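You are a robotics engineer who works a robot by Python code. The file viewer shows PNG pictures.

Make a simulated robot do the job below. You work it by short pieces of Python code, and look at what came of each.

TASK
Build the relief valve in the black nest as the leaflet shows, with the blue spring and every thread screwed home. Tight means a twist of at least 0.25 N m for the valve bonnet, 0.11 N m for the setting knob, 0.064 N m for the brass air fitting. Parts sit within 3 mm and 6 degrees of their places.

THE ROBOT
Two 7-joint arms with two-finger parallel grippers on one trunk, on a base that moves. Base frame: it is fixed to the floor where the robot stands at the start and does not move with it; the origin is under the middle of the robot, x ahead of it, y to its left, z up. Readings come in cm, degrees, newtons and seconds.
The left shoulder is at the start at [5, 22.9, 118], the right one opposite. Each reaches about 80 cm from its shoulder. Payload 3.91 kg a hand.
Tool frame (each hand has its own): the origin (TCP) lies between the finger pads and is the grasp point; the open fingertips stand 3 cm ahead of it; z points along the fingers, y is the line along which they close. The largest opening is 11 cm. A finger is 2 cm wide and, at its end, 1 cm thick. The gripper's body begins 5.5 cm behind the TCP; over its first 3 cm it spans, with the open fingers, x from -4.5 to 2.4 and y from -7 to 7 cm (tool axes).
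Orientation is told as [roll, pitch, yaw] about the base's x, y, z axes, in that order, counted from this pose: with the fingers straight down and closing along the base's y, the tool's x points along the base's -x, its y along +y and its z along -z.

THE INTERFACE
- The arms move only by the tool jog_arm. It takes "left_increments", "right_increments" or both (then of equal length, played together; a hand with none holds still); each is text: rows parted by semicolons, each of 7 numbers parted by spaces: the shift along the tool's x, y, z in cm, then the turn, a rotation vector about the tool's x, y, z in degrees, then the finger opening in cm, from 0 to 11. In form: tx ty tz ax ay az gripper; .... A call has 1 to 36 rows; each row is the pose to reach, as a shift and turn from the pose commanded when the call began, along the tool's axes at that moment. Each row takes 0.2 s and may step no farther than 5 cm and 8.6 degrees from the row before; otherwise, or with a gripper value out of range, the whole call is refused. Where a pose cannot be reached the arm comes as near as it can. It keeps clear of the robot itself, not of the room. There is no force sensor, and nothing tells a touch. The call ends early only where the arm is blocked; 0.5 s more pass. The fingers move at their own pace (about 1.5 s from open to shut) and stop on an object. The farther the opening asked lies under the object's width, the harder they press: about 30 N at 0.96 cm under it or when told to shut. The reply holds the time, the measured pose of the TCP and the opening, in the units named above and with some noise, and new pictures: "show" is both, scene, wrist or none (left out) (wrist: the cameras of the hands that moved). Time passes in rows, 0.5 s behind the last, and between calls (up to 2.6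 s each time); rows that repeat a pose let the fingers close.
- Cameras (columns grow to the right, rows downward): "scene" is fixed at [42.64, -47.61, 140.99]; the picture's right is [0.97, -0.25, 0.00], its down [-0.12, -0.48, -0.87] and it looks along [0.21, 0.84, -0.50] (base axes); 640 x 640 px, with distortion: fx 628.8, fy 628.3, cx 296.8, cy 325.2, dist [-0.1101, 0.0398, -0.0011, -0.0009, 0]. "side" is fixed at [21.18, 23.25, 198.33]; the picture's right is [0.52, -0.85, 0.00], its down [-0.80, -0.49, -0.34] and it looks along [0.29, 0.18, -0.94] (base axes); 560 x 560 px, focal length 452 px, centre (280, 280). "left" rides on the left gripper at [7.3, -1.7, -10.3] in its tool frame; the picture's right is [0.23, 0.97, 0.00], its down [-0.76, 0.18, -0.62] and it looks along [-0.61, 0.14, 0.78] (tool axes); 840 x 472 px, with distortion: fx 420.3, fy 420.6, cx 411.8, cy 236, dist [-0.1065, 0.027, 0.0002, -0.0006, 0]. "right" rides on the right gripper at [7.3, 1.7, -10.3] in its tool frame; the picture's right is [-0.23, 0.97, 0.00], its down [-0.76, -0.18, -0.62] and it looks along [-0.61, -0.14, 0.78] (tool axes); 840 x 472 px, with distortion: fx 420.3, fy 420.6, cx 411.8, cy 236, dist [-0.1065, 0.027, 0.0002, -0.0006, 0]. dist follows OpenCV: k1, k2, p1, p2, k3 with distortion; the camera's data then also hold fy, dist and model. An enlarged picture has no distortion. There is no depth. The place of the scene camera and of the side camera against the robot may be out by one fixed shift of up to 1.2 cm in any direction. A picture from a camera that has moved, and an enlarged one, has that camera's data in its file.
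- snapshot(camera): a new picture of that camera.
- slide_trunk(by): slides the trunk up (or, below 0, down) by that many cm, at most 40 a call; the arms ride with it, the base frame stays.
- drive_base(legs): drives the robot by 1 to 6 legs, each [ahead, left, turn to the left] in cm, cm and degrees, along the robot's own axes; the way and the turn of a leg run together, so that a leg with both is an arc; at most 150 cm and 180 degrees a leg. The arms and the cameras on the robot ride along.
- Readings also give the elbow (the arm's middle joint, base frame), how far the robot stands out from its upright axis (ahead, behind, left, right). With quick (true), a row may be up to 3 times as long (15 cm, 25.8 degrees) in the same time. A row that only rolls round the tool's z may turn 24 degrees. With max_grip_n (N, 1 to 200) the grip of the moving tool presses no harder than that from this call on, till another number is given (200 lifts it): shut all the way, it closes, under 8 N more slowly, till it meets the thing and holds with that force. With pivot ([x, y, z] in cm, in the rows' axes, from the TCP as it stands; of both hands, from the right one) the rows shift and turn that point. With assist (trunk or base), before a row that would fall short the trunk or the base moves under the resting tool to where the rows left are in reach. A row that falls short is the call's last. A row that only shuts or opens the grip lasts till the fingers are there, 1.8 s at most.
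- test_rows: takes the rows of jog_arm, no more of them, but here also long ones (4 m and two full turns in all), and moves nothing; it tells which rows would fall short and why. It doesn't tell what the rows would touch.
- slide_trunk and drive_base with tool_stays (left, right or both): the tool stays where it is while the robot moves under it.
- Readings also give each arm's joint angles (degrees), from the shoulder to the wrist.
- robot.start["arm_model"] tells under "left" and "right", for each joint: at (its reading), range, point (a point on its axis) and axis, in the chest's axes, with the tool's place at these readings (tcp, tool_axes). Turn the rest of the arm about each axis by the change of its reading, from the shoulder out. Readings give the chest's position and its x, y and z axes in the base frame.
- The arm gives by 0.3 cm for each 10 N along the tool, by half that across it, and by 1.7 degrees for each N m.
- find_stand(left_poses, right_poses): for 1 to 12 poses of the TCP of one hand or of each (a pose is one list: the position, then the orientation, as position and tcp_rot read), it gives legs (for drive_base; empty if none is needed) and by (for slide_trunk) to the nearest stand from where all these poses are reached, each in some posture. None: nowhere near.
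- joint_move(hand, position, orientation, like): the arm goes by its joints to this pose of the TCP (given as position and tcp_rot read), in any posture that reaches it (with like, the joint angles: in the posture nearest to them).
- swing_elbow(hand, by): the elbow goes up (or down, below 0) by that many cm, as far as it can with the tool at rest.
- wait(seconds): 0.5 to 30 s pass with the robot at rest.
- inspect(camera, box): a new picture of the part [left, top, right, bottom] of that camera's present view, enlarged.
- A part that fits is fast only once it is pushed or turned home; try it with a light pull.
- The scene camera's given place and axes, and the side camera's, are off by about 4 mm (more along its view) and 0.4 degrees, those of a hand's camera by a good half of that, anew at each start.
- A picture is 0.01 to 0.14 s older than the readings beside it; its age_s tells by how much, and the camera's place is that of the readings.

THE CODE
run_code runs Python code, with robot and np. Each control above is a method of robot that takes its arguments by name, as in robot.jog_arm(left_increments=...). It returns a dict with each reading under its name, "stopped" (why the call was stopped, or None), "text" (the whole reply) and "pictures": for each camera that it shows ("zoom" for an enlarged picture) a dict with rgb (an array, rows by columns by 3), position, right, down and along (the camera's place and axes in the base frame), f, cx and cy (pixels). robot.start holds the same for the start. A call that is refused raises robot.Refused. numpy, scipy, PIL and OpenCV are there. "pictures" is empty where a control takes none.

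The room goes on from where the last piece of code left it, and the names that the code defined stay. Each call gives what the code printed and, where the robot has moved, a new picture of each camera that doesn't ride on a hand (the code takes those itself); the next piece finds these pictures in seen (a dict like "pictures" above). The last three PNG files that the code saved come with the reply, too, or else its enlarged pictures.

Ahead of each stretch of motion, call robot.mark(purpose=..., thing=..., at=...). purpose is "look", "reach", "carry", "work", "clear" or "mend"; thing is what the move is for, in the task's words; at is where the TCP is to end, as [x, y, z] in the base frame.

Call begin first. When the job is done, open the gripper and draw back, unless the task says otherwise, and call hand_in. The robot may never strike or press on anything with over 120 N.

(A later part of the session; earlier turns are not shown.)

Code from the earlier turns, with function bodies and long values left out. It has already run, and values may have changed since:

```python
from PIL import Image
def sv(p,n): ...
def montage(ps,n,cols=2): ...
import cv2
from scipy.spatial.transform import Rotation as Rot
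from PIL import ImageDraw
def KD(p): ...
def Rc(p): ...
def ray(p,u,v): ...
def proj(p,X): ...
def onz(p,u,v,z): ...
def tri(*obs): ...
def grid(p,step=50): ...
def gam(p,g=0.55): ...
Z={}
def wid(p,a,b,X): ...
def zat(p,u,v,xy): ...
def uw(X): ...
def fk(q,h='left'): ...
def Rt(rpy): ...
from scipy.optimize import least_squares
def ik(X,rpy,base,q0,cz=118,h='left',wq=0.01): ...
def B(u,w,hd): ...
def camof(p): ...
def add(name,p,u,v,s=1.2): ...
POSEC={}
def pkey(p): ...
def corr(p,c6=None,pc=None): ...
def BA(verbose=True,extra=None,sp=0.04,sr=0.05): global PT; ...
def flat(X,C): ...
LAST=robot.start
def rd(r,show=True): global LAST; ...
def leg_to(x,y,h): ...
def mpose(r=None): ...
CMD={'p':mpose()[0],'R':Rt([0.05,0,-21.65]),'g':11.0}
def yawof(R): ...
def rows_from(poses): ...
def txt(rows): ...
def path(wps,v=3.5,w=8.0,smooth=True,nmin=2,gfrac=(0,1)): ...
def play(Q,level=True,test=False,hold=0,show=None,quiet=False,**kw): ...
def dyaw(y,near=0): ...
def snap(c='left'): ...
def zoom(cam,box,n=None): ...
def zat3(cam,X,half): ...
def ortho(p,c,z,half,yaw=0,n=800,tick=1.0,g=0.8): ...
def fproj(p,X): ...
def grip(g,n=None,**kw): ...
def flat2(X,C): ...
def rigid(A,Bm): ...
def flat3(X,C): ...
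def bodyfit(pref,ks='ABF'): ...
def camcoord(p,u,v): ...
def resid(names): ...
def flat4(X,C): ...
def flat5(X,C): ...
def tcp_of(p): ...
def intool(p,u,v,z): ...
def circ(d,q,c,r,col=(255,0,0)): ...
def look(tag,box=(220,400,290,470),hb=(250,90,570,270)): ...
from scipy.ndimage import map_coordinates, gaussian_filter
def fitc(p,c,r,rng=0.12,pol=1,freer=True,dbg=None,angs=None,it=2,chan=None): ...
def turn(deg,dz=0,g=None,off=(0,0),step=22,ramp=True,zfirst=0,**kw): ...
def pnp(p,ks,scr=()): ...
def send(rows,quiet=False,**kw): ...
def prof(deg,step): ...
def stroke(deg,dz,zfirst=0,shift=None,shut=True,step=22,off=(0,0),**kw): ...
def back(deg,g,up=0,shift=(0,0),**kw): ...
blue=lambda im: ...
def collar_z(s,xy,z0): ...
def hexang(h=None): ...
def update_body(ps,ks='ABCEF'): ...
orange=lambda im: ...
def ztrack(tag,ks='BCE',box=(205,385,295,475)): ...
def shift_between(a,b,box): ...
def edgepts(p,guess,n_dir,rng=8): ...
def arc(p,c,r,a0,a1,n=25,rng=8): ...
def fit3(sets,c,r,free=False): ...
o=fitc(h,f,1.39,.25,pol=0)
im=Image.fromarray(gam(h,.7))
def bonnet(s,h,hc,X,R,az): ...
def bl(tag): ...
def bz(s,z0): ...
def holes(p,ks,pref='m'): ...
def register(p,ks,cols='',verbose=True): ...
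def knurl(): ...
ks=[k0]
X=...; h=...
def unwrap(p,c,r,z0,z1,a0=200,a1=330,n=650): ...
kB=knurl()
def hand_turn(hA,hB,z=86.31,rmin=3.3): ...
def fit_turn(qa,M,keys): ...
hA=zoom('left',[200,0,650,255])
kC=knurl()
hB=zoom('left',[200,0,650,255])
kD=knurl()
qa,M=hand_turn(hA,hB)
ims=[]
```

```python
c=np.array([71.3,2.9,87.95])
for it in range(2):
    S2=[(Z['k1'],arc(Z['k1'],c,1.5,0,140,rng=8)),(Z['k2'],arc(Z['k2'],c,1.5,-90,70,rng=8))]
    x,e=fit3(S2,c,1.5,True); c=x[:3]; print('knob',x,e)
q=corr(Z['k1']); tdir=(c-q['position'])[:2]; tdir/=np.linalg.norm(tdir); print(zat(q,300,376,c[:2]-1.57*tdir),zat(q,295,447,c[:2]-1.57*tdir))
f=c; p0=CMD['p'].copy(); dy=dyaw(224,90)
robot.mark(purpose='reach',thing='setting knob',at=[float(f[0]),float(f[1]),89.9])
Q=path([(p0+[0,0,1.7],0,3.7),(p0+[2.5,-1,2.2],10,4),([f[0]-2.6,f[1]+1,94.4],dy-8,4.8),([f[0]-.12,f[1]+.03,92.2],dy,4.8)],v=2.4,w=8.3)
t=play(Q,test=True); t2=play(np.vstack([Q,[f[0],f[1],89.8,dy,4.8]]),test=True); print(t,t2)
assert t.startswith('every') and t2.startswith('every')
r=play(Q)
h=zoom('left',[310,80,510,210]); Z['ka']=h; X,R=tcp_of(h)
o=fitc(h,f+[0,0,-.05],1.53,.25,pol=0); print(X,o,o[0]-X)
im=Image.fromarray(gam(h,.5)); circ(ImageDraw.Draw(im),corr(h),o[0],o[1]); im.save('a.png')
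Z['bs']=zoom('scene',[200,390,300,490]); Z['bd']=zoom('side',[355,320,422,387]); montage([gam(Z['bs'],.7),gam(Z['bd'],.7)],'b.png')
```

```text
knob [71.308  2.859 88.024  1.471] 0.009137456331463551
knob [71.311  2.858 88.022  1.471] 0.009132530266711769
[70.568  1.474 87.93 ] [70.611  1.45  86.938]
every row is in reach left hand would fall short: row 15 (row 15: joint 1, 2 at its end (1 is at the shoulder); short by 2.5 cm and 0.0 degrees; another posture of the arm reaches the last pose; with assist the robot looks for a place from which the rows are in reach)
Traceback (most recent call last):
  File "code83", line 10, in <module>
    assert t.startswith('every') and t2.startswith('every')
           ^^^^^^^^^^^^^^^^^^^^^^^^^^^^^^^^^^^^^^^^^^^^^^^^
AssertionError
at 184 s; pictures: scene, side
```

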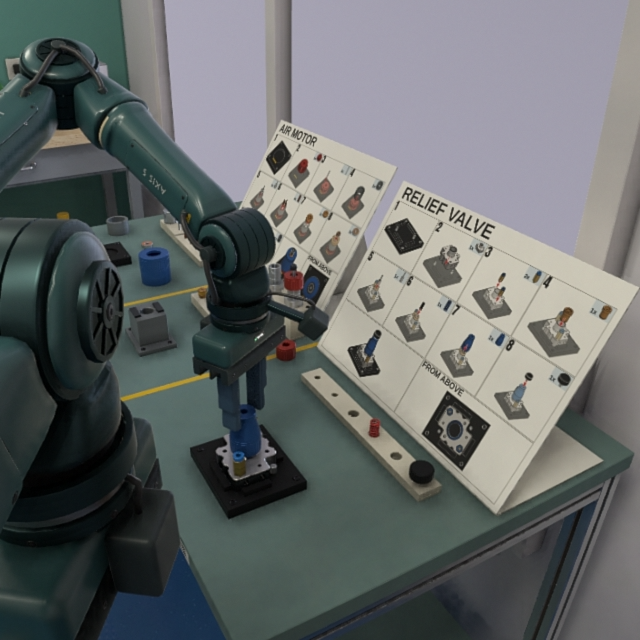

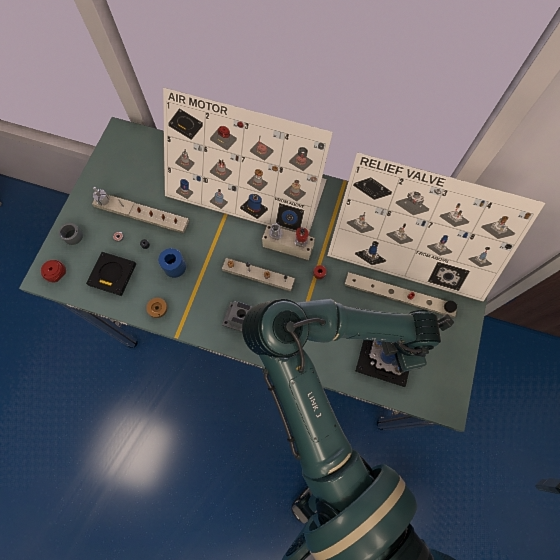

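```python
Q=path([(p0+[0,0,1.7],0,3.7),(p0+[2.5,-1,2.2],10,4),([f[0]-.12,f[1]+.03,98.4],dy,4.8)],v=2.4,w=8.3)
t=play(Q,test=True); t2=play(np.vstack([Q,[f[0],f[1],95.7,dy,4.8]]),test=True); print(t,t2)
assert t.startswith('every') and t2.startswith('every')
r=play(Q); z0=r['left_position'][2]
r=rd(robot.slide_trunk(by=-6)); print(r['text'])
CMD['p']=CMD['p']+[0,0,-6]
h=zoom('left',[310,80,510,210]); Z['ka']=h; X,R=tcp_of(h)
o=fitc(h,f+[0,0,-.03],1.5,.25,pol=0); print(X,o,o[0]-X)
im=Image.fromarray(gam(h,.5)); circ(ImageDraw.Draw(im),corr(h),o[0],o[1]); im.save('a.png')
Z['bs']=zoom('scene',[200,390,300,490]); Z['bd']=zoom('side',[355,320,422,387]); montage([gam(Z['bs'],.7),gam(Z['bd'],.7)],'b.png')
```

```text
every row is in reach every row is in reach
t 187.2 pos [71.28, 2.92, 98.27] rot [-0.3, -0.2, -136.3] open 4.72 q [-60.3, 144.9, 27.2, 67.9, -46.4, 64.0, 73.5] stop None
   err [ 0.089  0.032 -0.13 ] [ 0.078  0.352 -0.301]
t 188.5 pos [71.32, 2.99, 92.4] rot [-0.3, -0.2, -136.3] open 4.72 q [-60.2, 144.8, 27.5, 67.9, -46.6, 64.3, 73.6] stop None
clock: 188.5
left_position: [71.32, 2.99, 92.4]
left_tcp_rot: [-0.3, -0.2, -136.3]
left_opening: 4.72
left_joint angles: [-60.2, 144.8, 27.5, 67.9, -46.6, 64.3, 73.6]
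left_elbow: [46.74, 15.31, 123.54]
right_position: [37.61, -26.93, 105.2]
right_tcp_rot: [0.0, 0.1, -21.3]
right_opening: 11.0
right_joint angles: [98.4, 20.3, -75.9, 110.0, -76.4, 103.1, -87.7]
right_elbow: [26.61, -53.53, 116.96]
trunk travel left (down, up): [-34.1, 16.2]
robot x, y, heading: [5.77, -11.44, -21.2]
stands out: [61.8, 29.5, 47.2, 37.7]
chest position: [5.81, -11.64, 112.03]
chest axes: [[0.9317, -0.3633, 0.0002], [0.3633, 0.9317, 0.0], [-0.0002, 0.0, 1.0]]
[71.266  2.945 92.425] (array([71.264,  2.986, 87.992]), np.float64(1.5148074514137817), array([433.056, 261.211]), np.float64(0.7777777777777778)) [-0.002  0.041 -4.433]
at 189 s; pictures: scene, side, a.png, b.png
```

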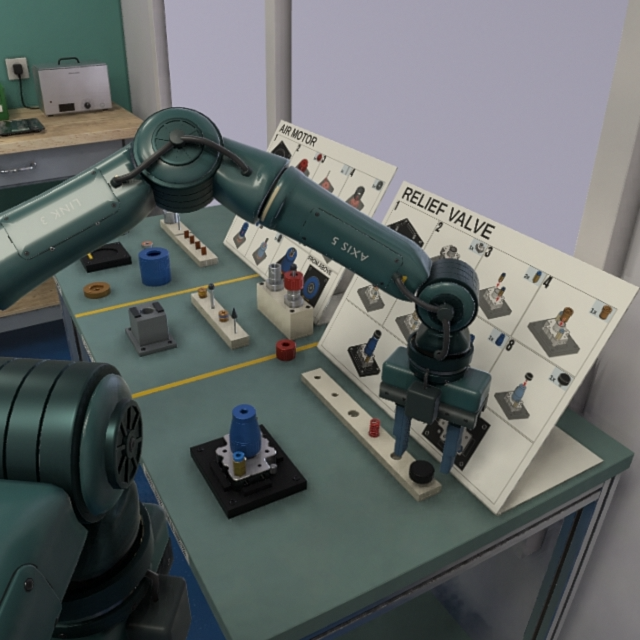

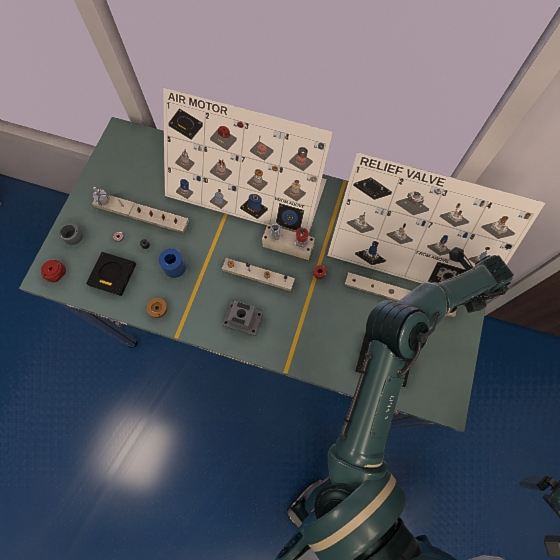

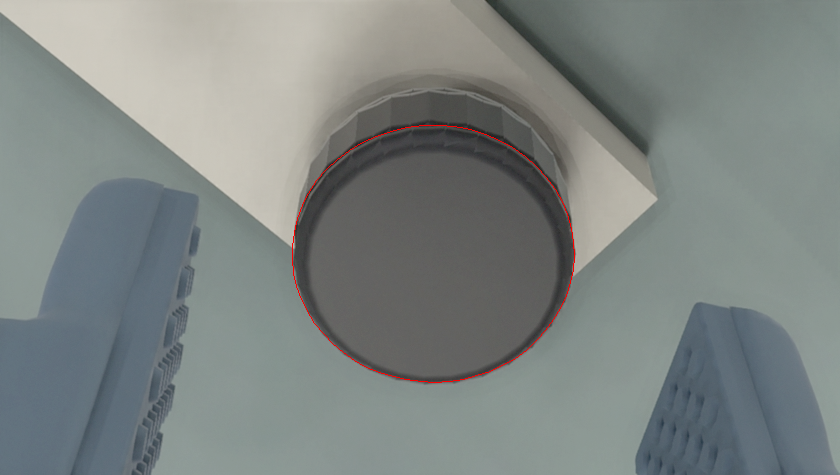

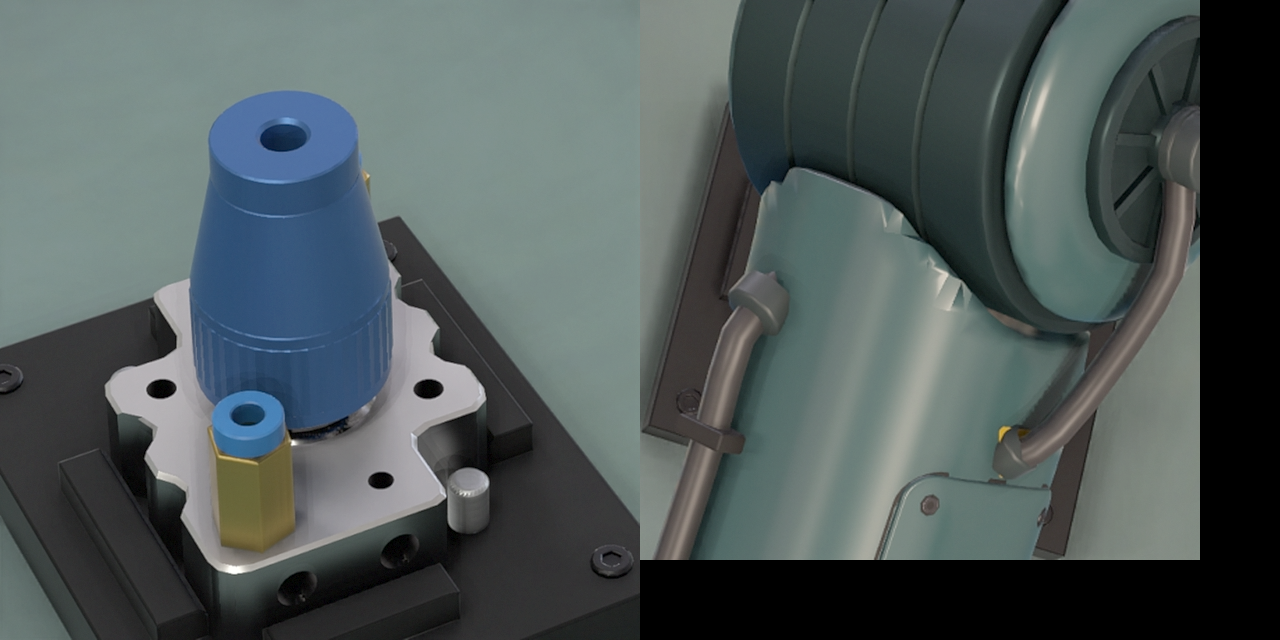

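```python
update_body([Z['bs']],'BCE'); b=bz(Z['bs'],94.58); print(b)
p=CMD['p']+[-0.035,0.01,0]
r=play(np.array([[p[0],p[1],91.8,0,4.6],[p[0],p[1],90.6,0,4.3],[p[0],p[1],89.93,0,4.3]]),level=False)
r=grip(0,20)
Z['kb']=zoom('left',[310,80,510,240]); GK=LAST; Z['kbs']=zoom('scene',[395,445,450,500])
N=b[0]
if 2.8<r['left_opening']<3.2:
    robot.mark(purpose='carry',thing='setting knob',at=[float(N[0]),float(N[1]),99])
    p0=CMD['p'].copy(); dy=dyaw(283,60)
    Q=path([(p0+[0,0,2.2],0,0),(p0+[-2,.8,6],8,0),([N[0]+5,N[1]-2,101],dy-12,0),([N[0]-.07,N[1]-.02,101.2],dy,0),([N[0]-.07,N[1]-.02,100.5],dy,0)],v=2.3,w=8.3)
    t=play(Q,test=True); print(t); assert t.startswith('every')
    r=play(Q)
    s,h=look('ao',box=(200,375,300,475),hb=(250,0,600,200)); Z['kc']=zoom('left',[310,80,510,240]); Z['kcs']=zoom('scene',[218,375,270,430])
    montage([gam(Z['kcs'],.6),gam(h,.6),gam(Z['kb'],.6),gam(Z['kc'],.6)],'a.png')
```

```text
body turn -0.8277073278545624 centre [51.258 10.728 90.356] 3
(array([51.267, 10.73 , 94.56 ]), np.float64(0.431), np.float64(0.92))
t 189.5 pos [71.25, 2.94, 89.88] rot [-0.4, -0.2, -136.3] open 4.34 q [-63.2, 145.1, 27.2, 67.5, -46.6, 61.4, 73.5] stop None
   err [ 0.094  0.042 -0.05 ] [ 0.15   0.421 -0.301]
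t 190.7 pos [71.12, 2.84, 89.78] rot [-0.3, -0.2, -136.3] open 2.89 q [-63.0, 145.0, 27.1, 67.9, -46.7, 61.3, 73.6] stop None
   err [-0.036 -0.058 -0.15 ] [ 0.078  0.352 -0.301]
every row is in reach
t 193.8 pos [51.38, 10.69, 100.51] rot [-0.4, 0.0, -76.8] open 2.89 q [-4.3, 127.4, -2.5, 120.8, -59.3, 66.4, 149.2] stop None
   err [ 0.183 -0.02   0.01 ] [-0.091  0.39   0.2  ]
at 194 s; pictures: scene, side, a.png
```

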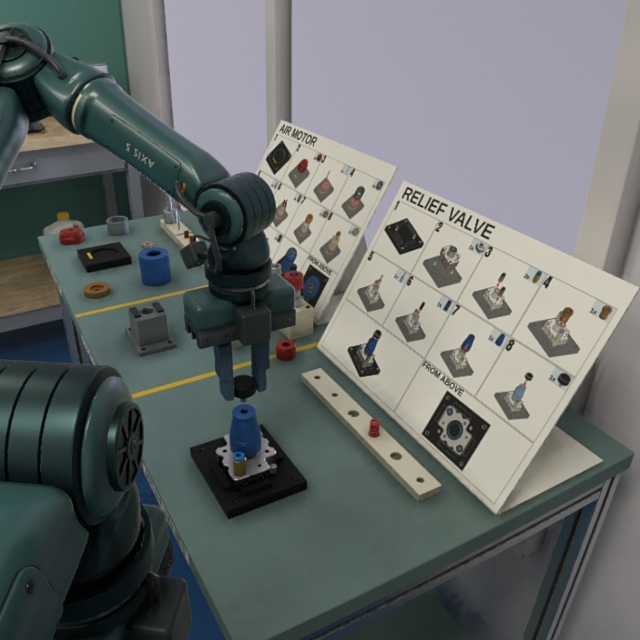

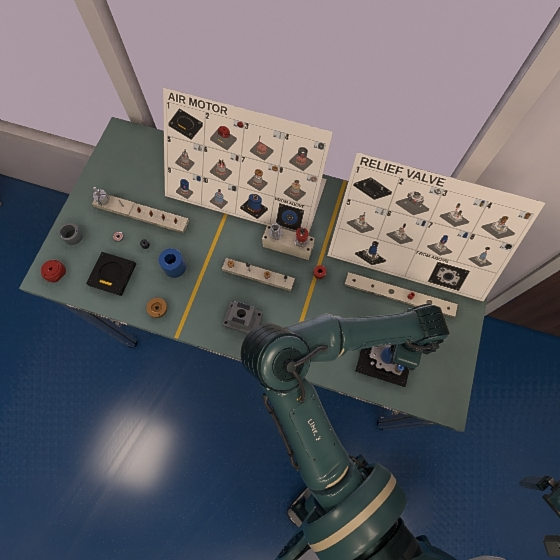

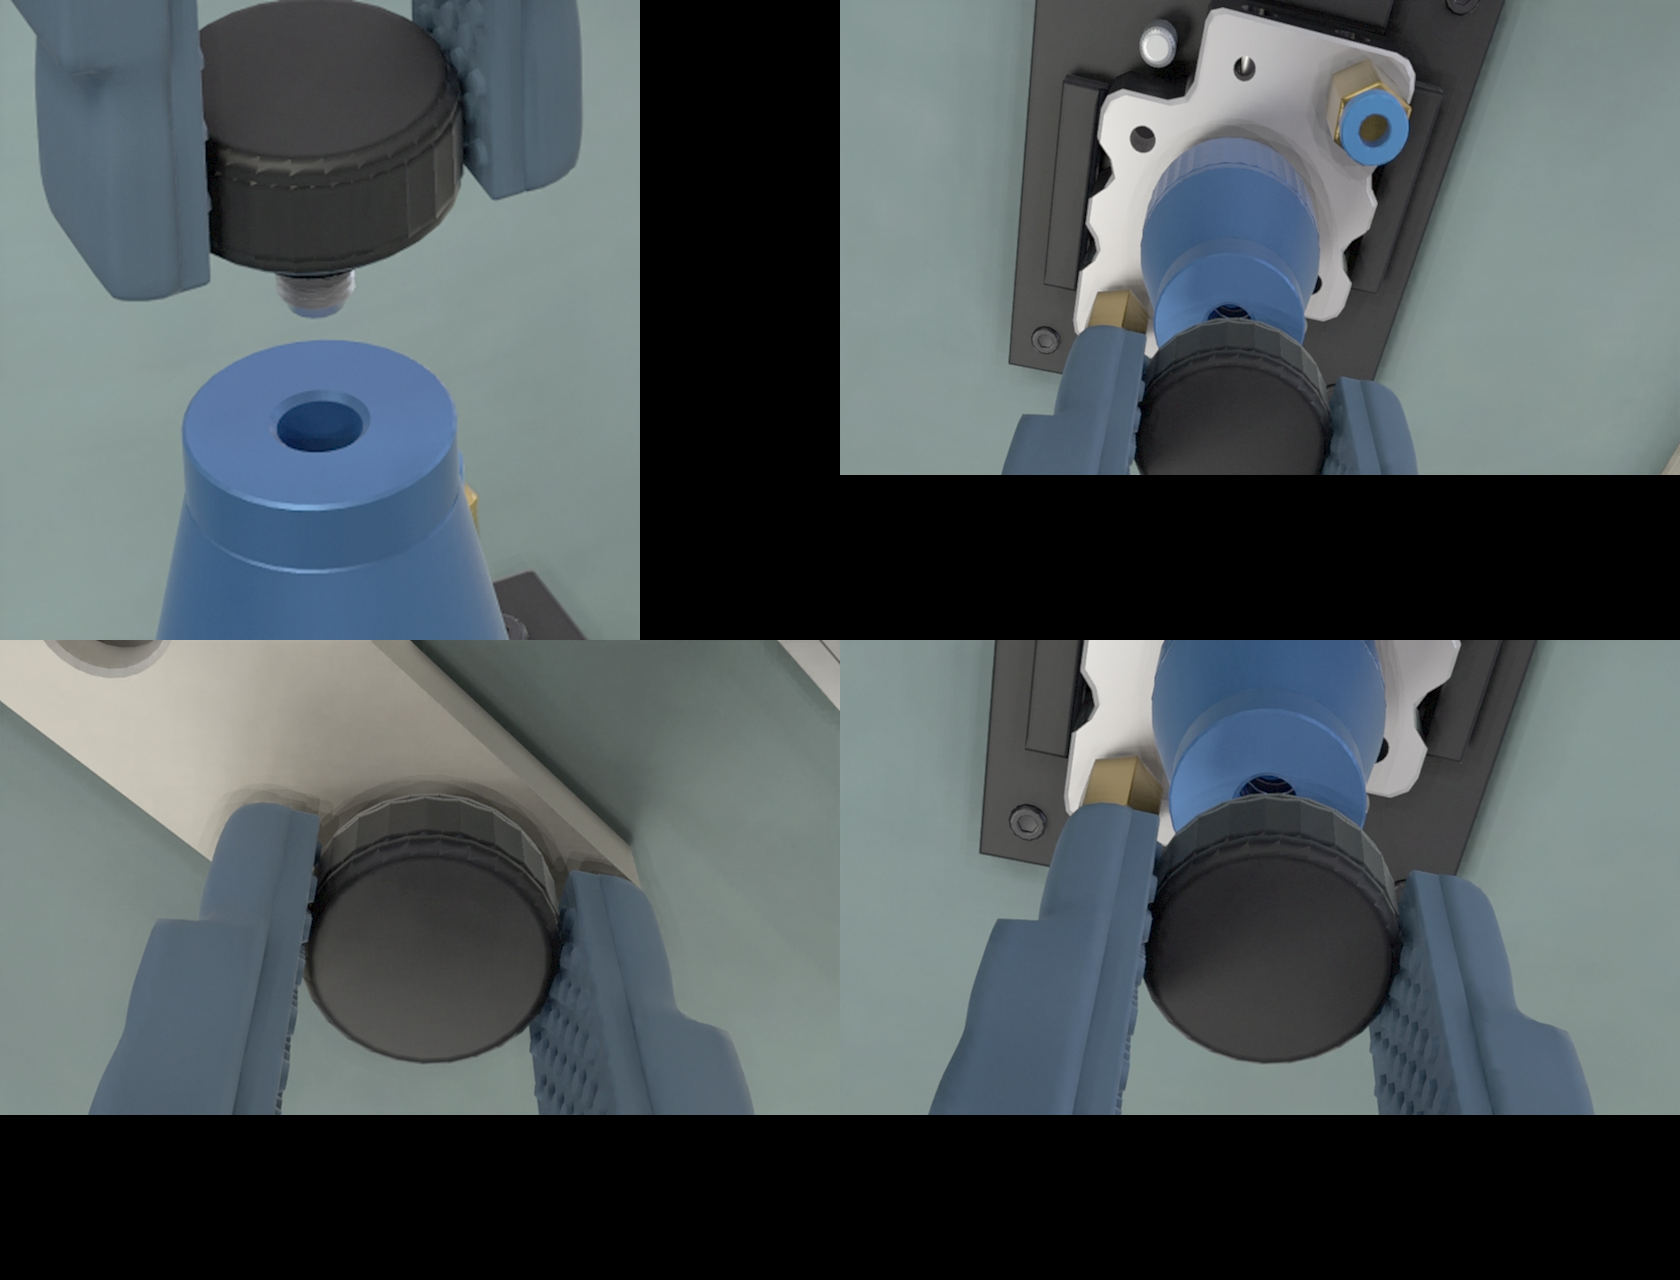

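```python
s,h,ss,hc=Z['aos'],Z['aoh'],Z['kcs'],Z['kc']; update_body([s],'BCE'); X,R=register(h,'BF','D'); print(X,yawof(R),CMD['p'])
c=X-[0,0,3.1]
for it in range(3):
    sets=[(ss,arc(ss,c,1.5,262-30,262+70,rng=12)),(hc,arc(hc,c,1.5,100-50,100+45,rng=8))]
    x,e=fit3(sets,c,1.5,True); c=x[:3]
print('head bottom',x,e,R.T@(c-X)); cb=c.copy()
c=X-[0,0,1.95]
for it in range(3):
    sets2=[(ss,arc(ss,c,1.47,40,130,rng=12)),(hc,arc(hc,c,1.47,280-50,280+50,rng=8))]
    x2,e=fit3(sets2,c,1.47,True); c=x2[:3]
print('head top',x2,e,R.T@(c-X)); ct=c.copy()
c=np.array([51.27,10.73,94.58])
for it in range(3):
    sets3=[(ss,arc(ss,c,1.4,0,170,rng=6)),(hc,arc(hc,c,1.4,100-75,100+75,rng=4))]
    x3,e=fit3(sets3,c,1.4,True); c=x3[:3]
print('bonnet',x3,e,bz(ss,94.58)); qs=corr(ss); print('stud',zat(qs,315,283,cb),zat(qs,314,317,cb[:2]+[-.03,-.2]))
ims=[]
for k,p in enumerate((ss,hc)):
    im=Image.fromarray(gam(p,.6)); d=ImageDraw.Draw(im); circ(d,corr(p),cb,x[3]); circ(d,corr(p),ct,x2[3]); circ(d,corr(p),c,x3[3],(0,255,0))
    for S_ in (sets,sets2,sets3):
        for u,v in S_[k][1]: d.ellipse([u-1,v-1,u+1,v+1],fill=(255,255,0))
    ims.append(np.array(im))
montage(ims,'a.png')
```

```text
body turn -0.8632625195579073 centre [51.259 10.725 90.356] 3
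reg ['B', 'F'] [-0.01   0.019  0.005 -0.051  0.019 -0.024] 0.39
[ 51.364  10.679 100.438] [ -0.332   0.138 -76.955] [ 51.197  10.71  100.5  ]
head bottom [51.293 10.756 97.545  1.478] 0.02328528970720202 [ 0.085 -0.035  2.893]
head top [51.38  10.602 98.371  1.556] 0.048968681171629336 [-0.084  0.01   2.066]
bonnet [51.271 10.747 94.602  1.371] 0.01050886583006696 (array([51.274, 10.726, 94.549]), np.float64(0.432), np.float64(0.98))
stud [51.303 10.755 96.335] [51.246 10.559 96.062]
at 194 s; pictures: a.png
```

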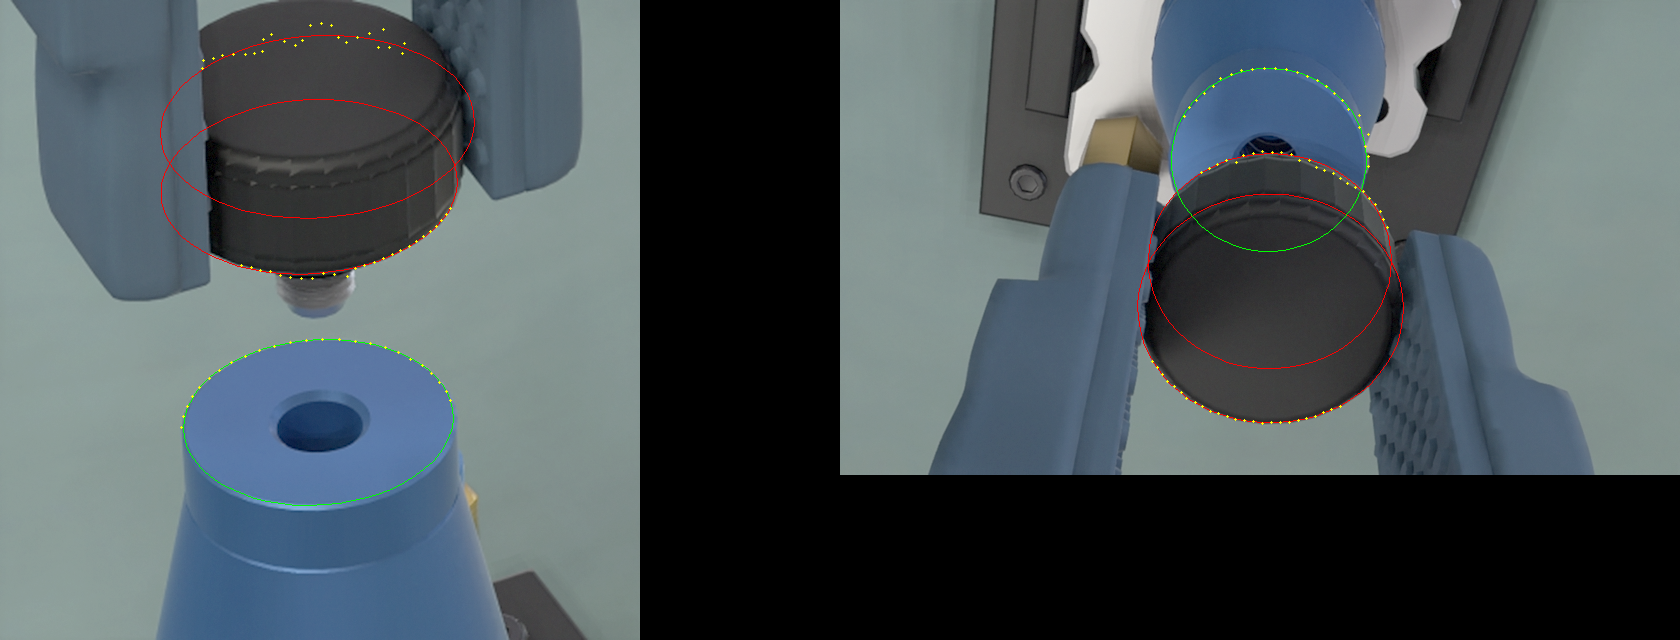

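```python
s2=zoom('scene',[218,368,270,423]); c=np.array([51.31,10.75,98.65])
for it in range(3):
    sets2=[(s2,arc(s2,c,1.47,35,125,rng=10)),(hc,arc(hc,c,1.47,280-50,280+50,rng=8))]
    x2,e=fit3(sets2,c,1.47,True); c=x2[:3]
print('head top',x2,e,R.T@(c-X))
ims=[]
for k,p in enumerate((s2,hc)):
    im=Image.fromarray(gam(p,.5)); d=ImageDraw.Draw(im); circ(d,corr(p),c,x2[3]); circ(d,corr(p),c-[0,0,.2],1.52,(0,255,0)); circ(d,corr(p),c-[0,0,1.1],1.52,(0,255,255))
    ims.append(np.array(im))
montage(ims,'a.png')
```

```text
head top [51.291 10.79  98.789  1.463] 0.00908879291532787 [ 0.121 -0.037  1.649]
at 194 s; pictures: a.png
```

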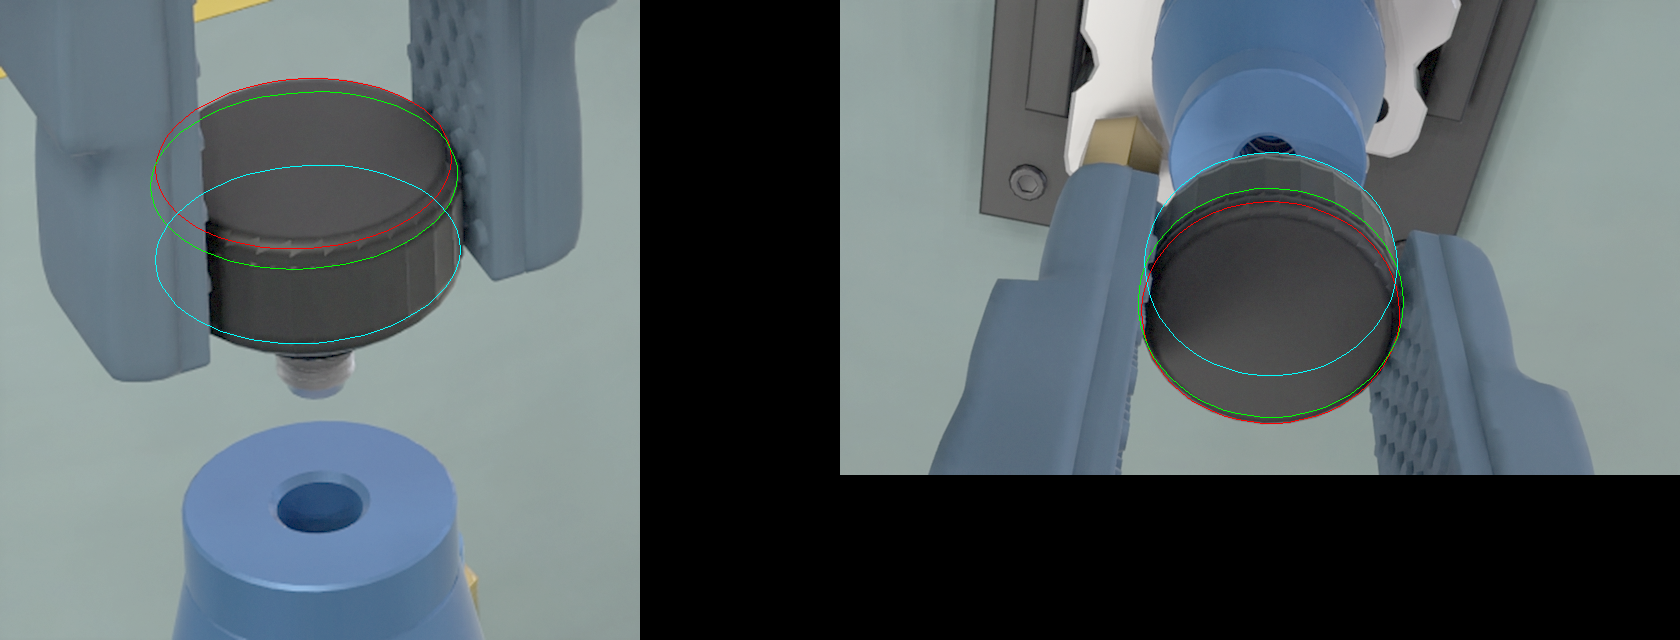

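```python
p=CMD['p']+[-0.01,-0.02,0]
r=play(np.array([[p[0],p[1],z,y,0] for z,y in ((100.1,5),(99.5,11),(99.1,13),(98.85,13),(98.65,13))]),level=False)
KB_=(200,380,300,480)
def kl(tag):
    s,h=look(tag,box=KB_,hb=(250,0,600,200)); hc=zoom('left',[310,80,510,240]); Z[tag+'c']=hc; update_body([s],'BCE'); X,R=register(h,'BCEF','AD')
    print('  tcp',X,'diff',X-CMD['p'],'rot diff',np.degrees(Rot.from_matrix(R@CMD['R'].T).as_rotvec())); return s,h,hc,X,R
s,h,hc,X,R=kl('ap'); zprev=X[2]
for i in range(2):
    if X[2]-CMD['p'][2]>0.13: break
    p=CMD['p']; r=play(np.array([[p[0],p[1],p[2]-d,0,0] for d in (.18,.3)]),level=False); s,h,hc,X,R=kl('ap')
montage([gam(zoom('scene',[218,380,270,435]),.5),gam(hc,.6)],'a.png')
```

```text
t 195.3 pos [51.27, 10.71, 98.62] rot [-0.3, 0.0, -64.3] open 2.89 q [-6.7, 129.3, -4.6, 121.8, -59.5, 61.3, 161.4] stop None
   err [ 0.083  0.02  -0.03 ] [-0.131  0.27  -0.3  ]
body turn -0.23725361371356268 centre [51.215 10.761 90.356] 3
reg ['B', 'F', 'colD'] [ 0.062  0.037  0.036  0.02  -0.089 -0.088] 1.05
  tcp [51.278 10.682 98.573] diff [ 0.091 -0.008 -0.077] rot diff [-0.1    0.169 -0.286]
t 196.0 pos [51.27, 10.7, 98.62] rot [-0.3, 0.1, -64.3] open 2.89 q [-6.9, 129.3, -4.6, 121.7, -59.5, 61.2, 161.4] stop None
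   err [0.083 0.01  0.27 ] [-0.041  0.314 -0.3  ]
body turn -0.25201801116776923 centre [51.216 10.761 90.356] 3
reg ['B', 'F', 'colD'] [ 0.055  0.042  0.039  0.025 -0.096 -0.064] 1.31
  tcp [51.279 10.685 98.574] diff [ 0.092 -0.005  0.224] rot diff [-0.063  0.141 -0.269]
at 196 s; pictures: scene, side, a.png
```

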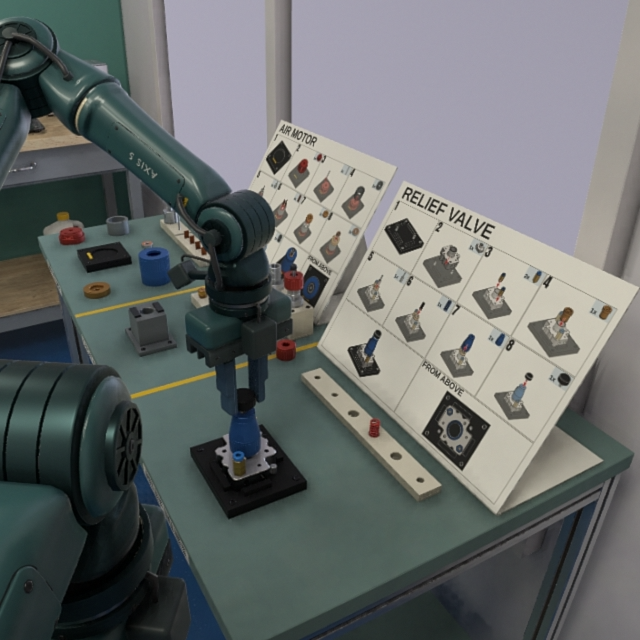

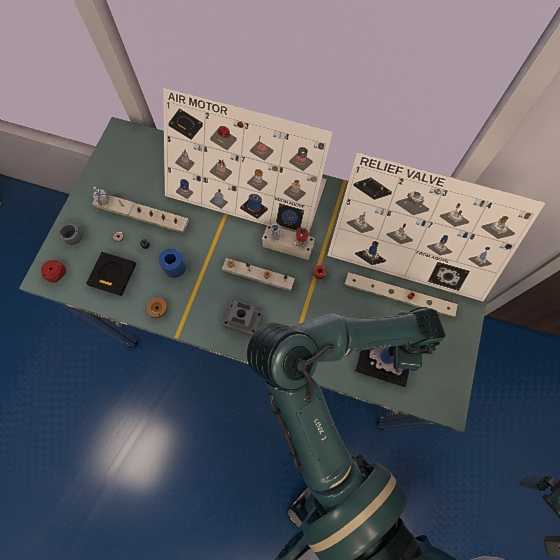

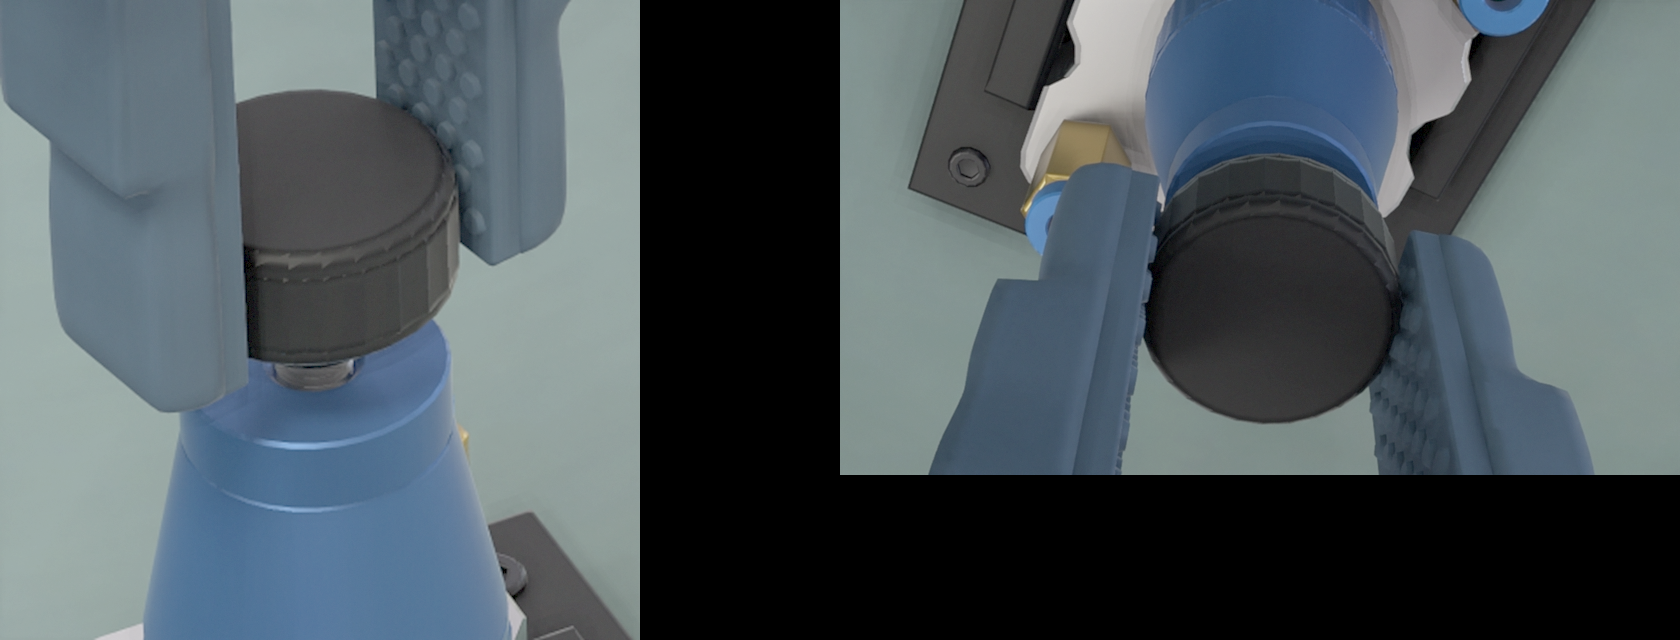

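```python
def knobz(z0):
    s2=zoom('scene',[218,375,270,430]); c=np.r_[PT['mN'][:2]+[.012,.005],z0]
    for it in range(2):
        E=arc(s2,c,1.463,45,105,rng=12); q=corr(s2)
        f=lambda z:np.array([np.linalg.norm(onz(q,u,v,z[0])[:2]-c[:2])-1.463 for u,v in E])
        o=least_squares(f,[c[2]],loss='soft_l1',f_scale=.01); c[2]=o.x[0]
    return round(c[2],3),round(np.median(np.abs(o.fun)),3),s2
k=knobz(96.9); print(k[:2])
robot.mark(purpose='work',thing='setting knob',at=[51.25,10.75,98.2])
r=stroke(330,0.11,-0.12,shut=False,off=(0.09,0),max_grip_n=14)
s,h,hc,X,R=kl('aq'); print(shift_between(Z['apc'],hc,(340,150,520,260)))
if not r['stopped'] and X[2]<98.53:
    r=back(330,3.7,up=0.12,shift=(0.09,0))
    s,h,hc,X,R=kl('ar'); k=knobz(96.8); print(k[:2],'axis in tool',R.T@(PT['mN']-X))
montage([gam(k[2],.5),gam(hc,.6)],'a.png')
```

```text
(np.float64(96.968), np.float64(0.004))
t 199.6 pos [51.32, 10.67, 98.55] rot [0.2, 0.2, -33.8] open 2.9 q [-14.6, 102.6, 19.2, 121.7, -77.5, 87.5, -157.4] stop None
   err [ 0.098 -0.051  0.19 ] [0.278 0.054 0.2  ]
body turn -0.3550869589796789 centre [51.224 10.761 90.356] 3
reg ['B', 'F'] [ 0.02  -0.047 -0.012  0.07   0.097 -0.006] 0.55
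  tcp [51.278 10.724 98.616] diff [0.056 0.004 0.256] rot diff [0.317 0.061 0.159]
(np.float64(-0.1003948375582695), np.float64(0.4040799140930176), np.float32(0.9044137))
at 200 s; pictures: scene, side, a.png
```

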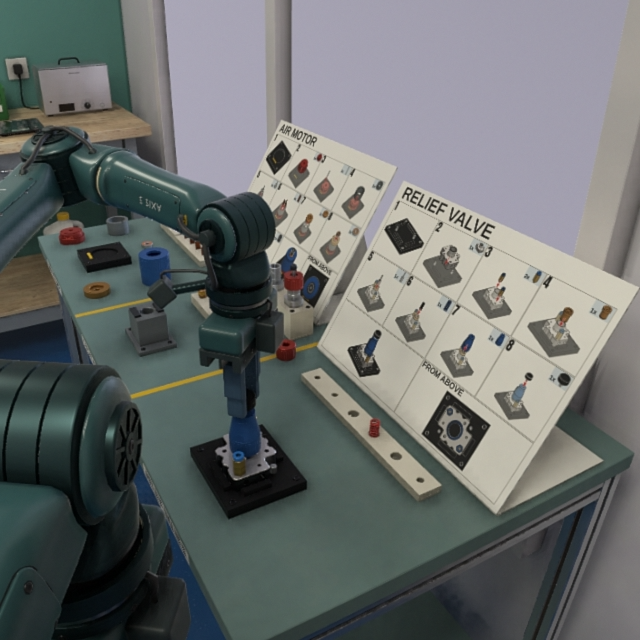

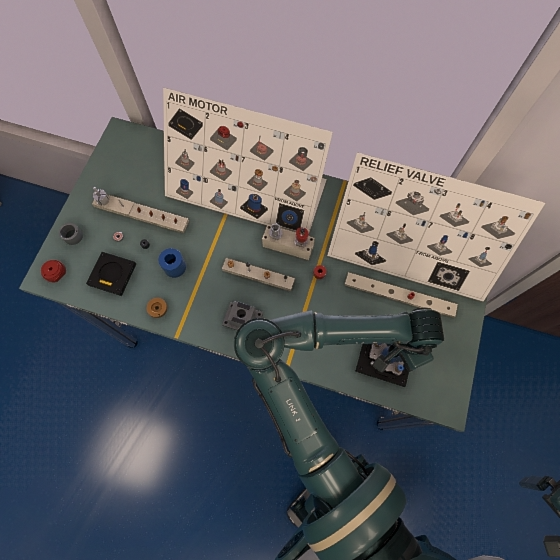

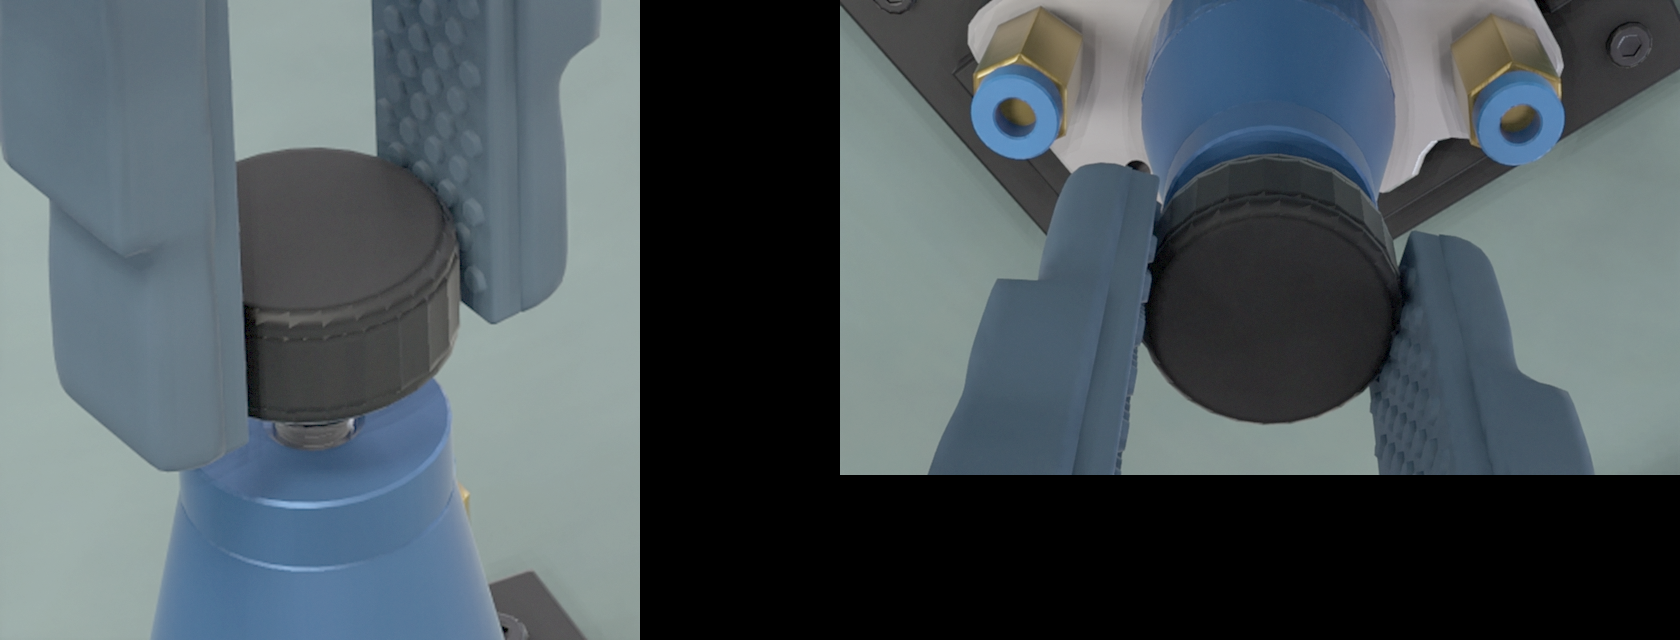

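```python
s3=zoom('scene',[218,375,270,430]); montage([gam(k[2],.5),gam(s3,.5)],'a.png')
print(shift_between(k[2],s3,(400,330,470,420)),shift_between(k[2],s3,(380,480,470,580)))
```

```text
(np.float64(3.0854856446385384), np.float64(5.8670520931482315), np.float32(0.98675245)) (np.float64(0.8957224264740944), np.float64(0.23594903945922852), np.float32(0.98167795))
at 200 s; pictures: a.png
```

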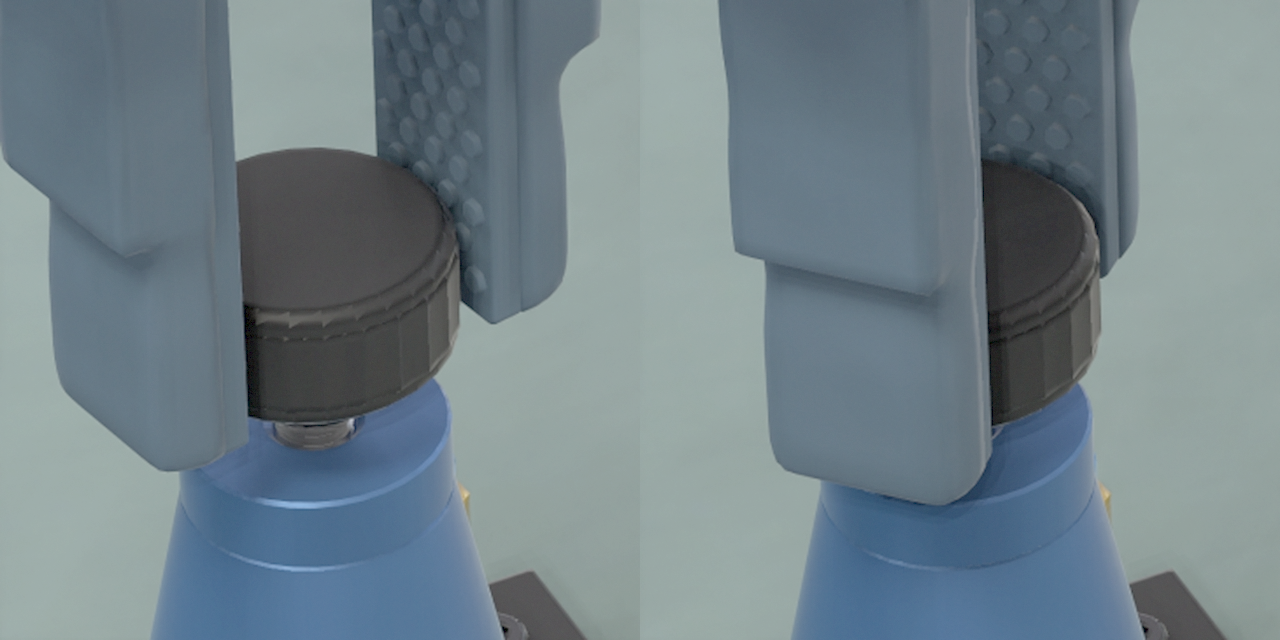

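```python
r=back(330,3.7,up=0.10,shift=(0.08,0))
s,h,hc,X,R=kl('ar'); k=knobz(96.85); print(k[:2],'axis in tool',R.T@(PT['mN']+[.01,0,0]-X)); kk=[k]
if 96.82<k[0]<96.92:
    r=stroke(330,0.10,0.04)
    r=back(330,3.7,up=0.04)
    s,h,hc,X,R=kl('as'); k=knobz(96.75); print(k[:2],'axis in tool',R.T@(PT['mN']+[.01,0,0]-X)); kk.append(k)
montage([gam(k[2],.5) for k in kk],'a.png')
```

```text
t 203.6 pos [51.28, 10.82, 98.5] rot [-0.4, 0.2, -64.0] open 3.69 q [-6.8, 129.9, -5.0, 121.7, -59.1, 60.9, 161.3] stop None
   err [0.124 0.055 0.04 ] [0.004 0.447 0.001]
body turn -0.34777375502640445 centre [51.224 10.761 90.356] 3
reg ['B', 'F'] [ 0.003  0.04  -0.027 -0.081 -0.034 -0.073] 0.67
  tcp [51.272 10.765 98.556] diff [0.116 0.    0.096] rot diff [ 0.252  0.382 -0.085]
(np.float64(96.855), np.float64(0.006)) axis in tool [-0.044 -0.003  8.2  ]
t 207.8 pos [51.28, 10.88, 98.55] rot [0.2, 0.2, -34.2] open 2.87 q [-15.2, 101.7, 19.8, 122.0, -78.3, 87.8, -157.6] stop None
   err [0.124 0.115 0.23 ] [ 0.278  0.053 -0.2  ]
t 211.8 pos [51.45, 10.7, 98.5] rot [-0.1, 0.2, -63.7] open 3.69 q [-6.7, 128.3, -4.4, 121.8, -60.6, 61.8, 162.6] stop None
   err [ 0.294 -0.065  0.14 ] [0.135 0.178 0.3  ]
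body turn -0.3536688629880848 centre [51.229 10.763 90.356] 3
reg ['B', 'F'] [-0.014 -0.024  0.022  0.028  0.082 -0.013] 0.61
  tcp [51.317 10.801 98.299] diff [ 0.162  0.036 -0.061] rot diff [-0.025  0.182  0.273]
(np.float64(96.738), np.float64(0.001)) axis in tool [-0.008 -0.063  7.943]
at 212 s; pictures: scene, side, a.png
```

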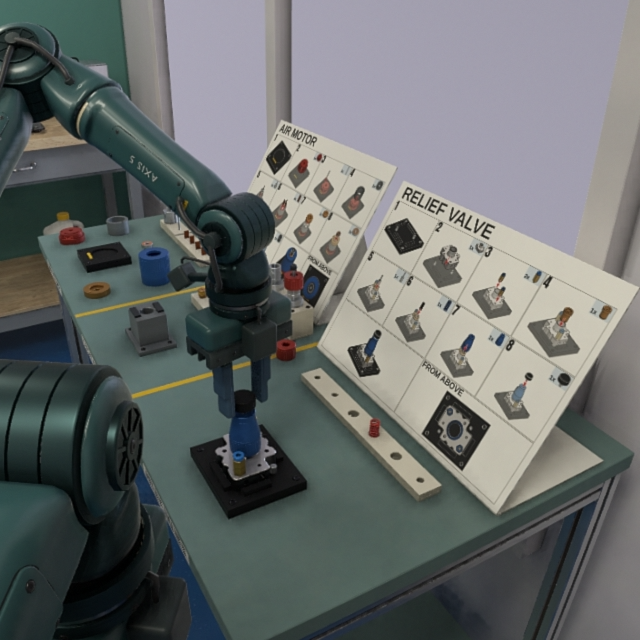

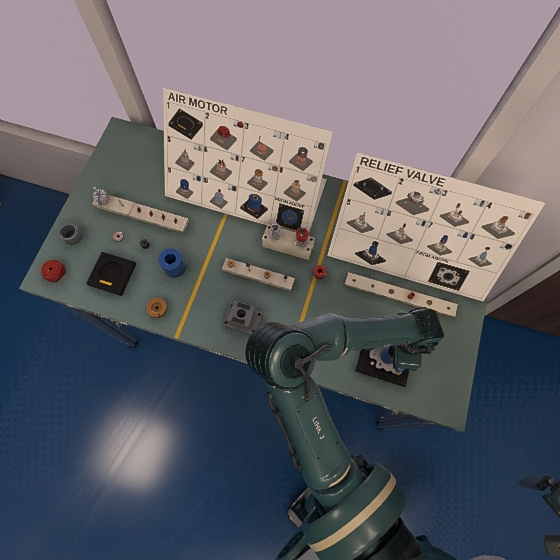

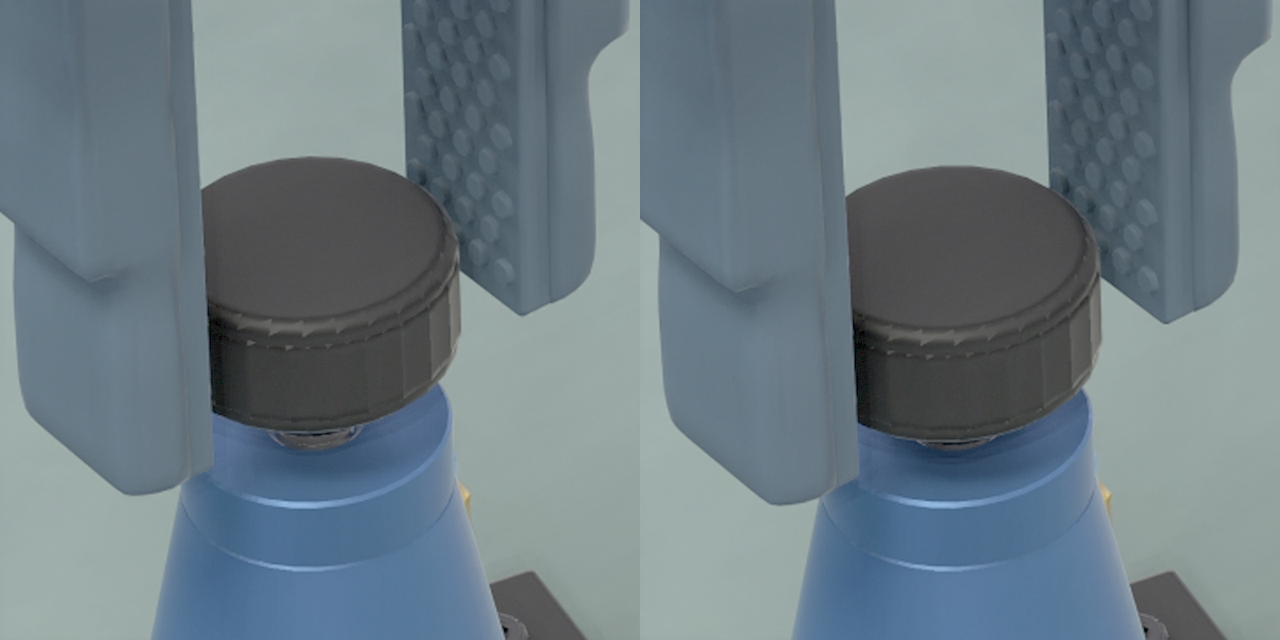

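```python
r=stroke(330,0.115,0.04,shift=(-0.02,-0.03))
r=back(330,3.7,up=0.03)
s,h,hc,X,R=kl('at'); k=knobz(96.62); print(k[:2],'axis in tool',R.T@(PT['mN']+[.01,0,0]-X)); kk.append(k)
montage([gam(k[2],.5) for k in kk[-2:]],'a.png')
```

```text
t 216.3 pos [51.27, 10.69, 98.36] rot [0.0, 0.0, -34.1] open 2.89 q [-15.6, 101.7, 19.6, 122.1, -78.6, 87.1, -157.4] stop None
   err [ 0.132 -0.044  0.155] [ 0.   0.  -0.1]
t 220.3 pos [51.22, 10.85, 98.24] rot [-0.5, 0.3, -64.2] open 3.7 q [-6.9, 126.5, -3.2, 121.8, -61.9, 63.6, 163.2] stop None
   err [0.082 0.116 0.005] [ 0.051  0.581 -0.199]
body turn -0.15942965029142409 centre [51.228 10.691 90.356] 3
reg ['B', 'F', 'colD'] [ 0.029 -0.044  0.016  0.156  0.032 -0.032] 0.72
  tcp [51.264 10.762 98.196] diff [ 0.126  0.027 -0.039] rot diff [-0.032  0.402 -0.188]
(np.float64(96.622), np.float64(0.006)) axis in tool [-0.072 -0.003  7.84 ]
at 220 s; pictures: scene, side, a.png
```

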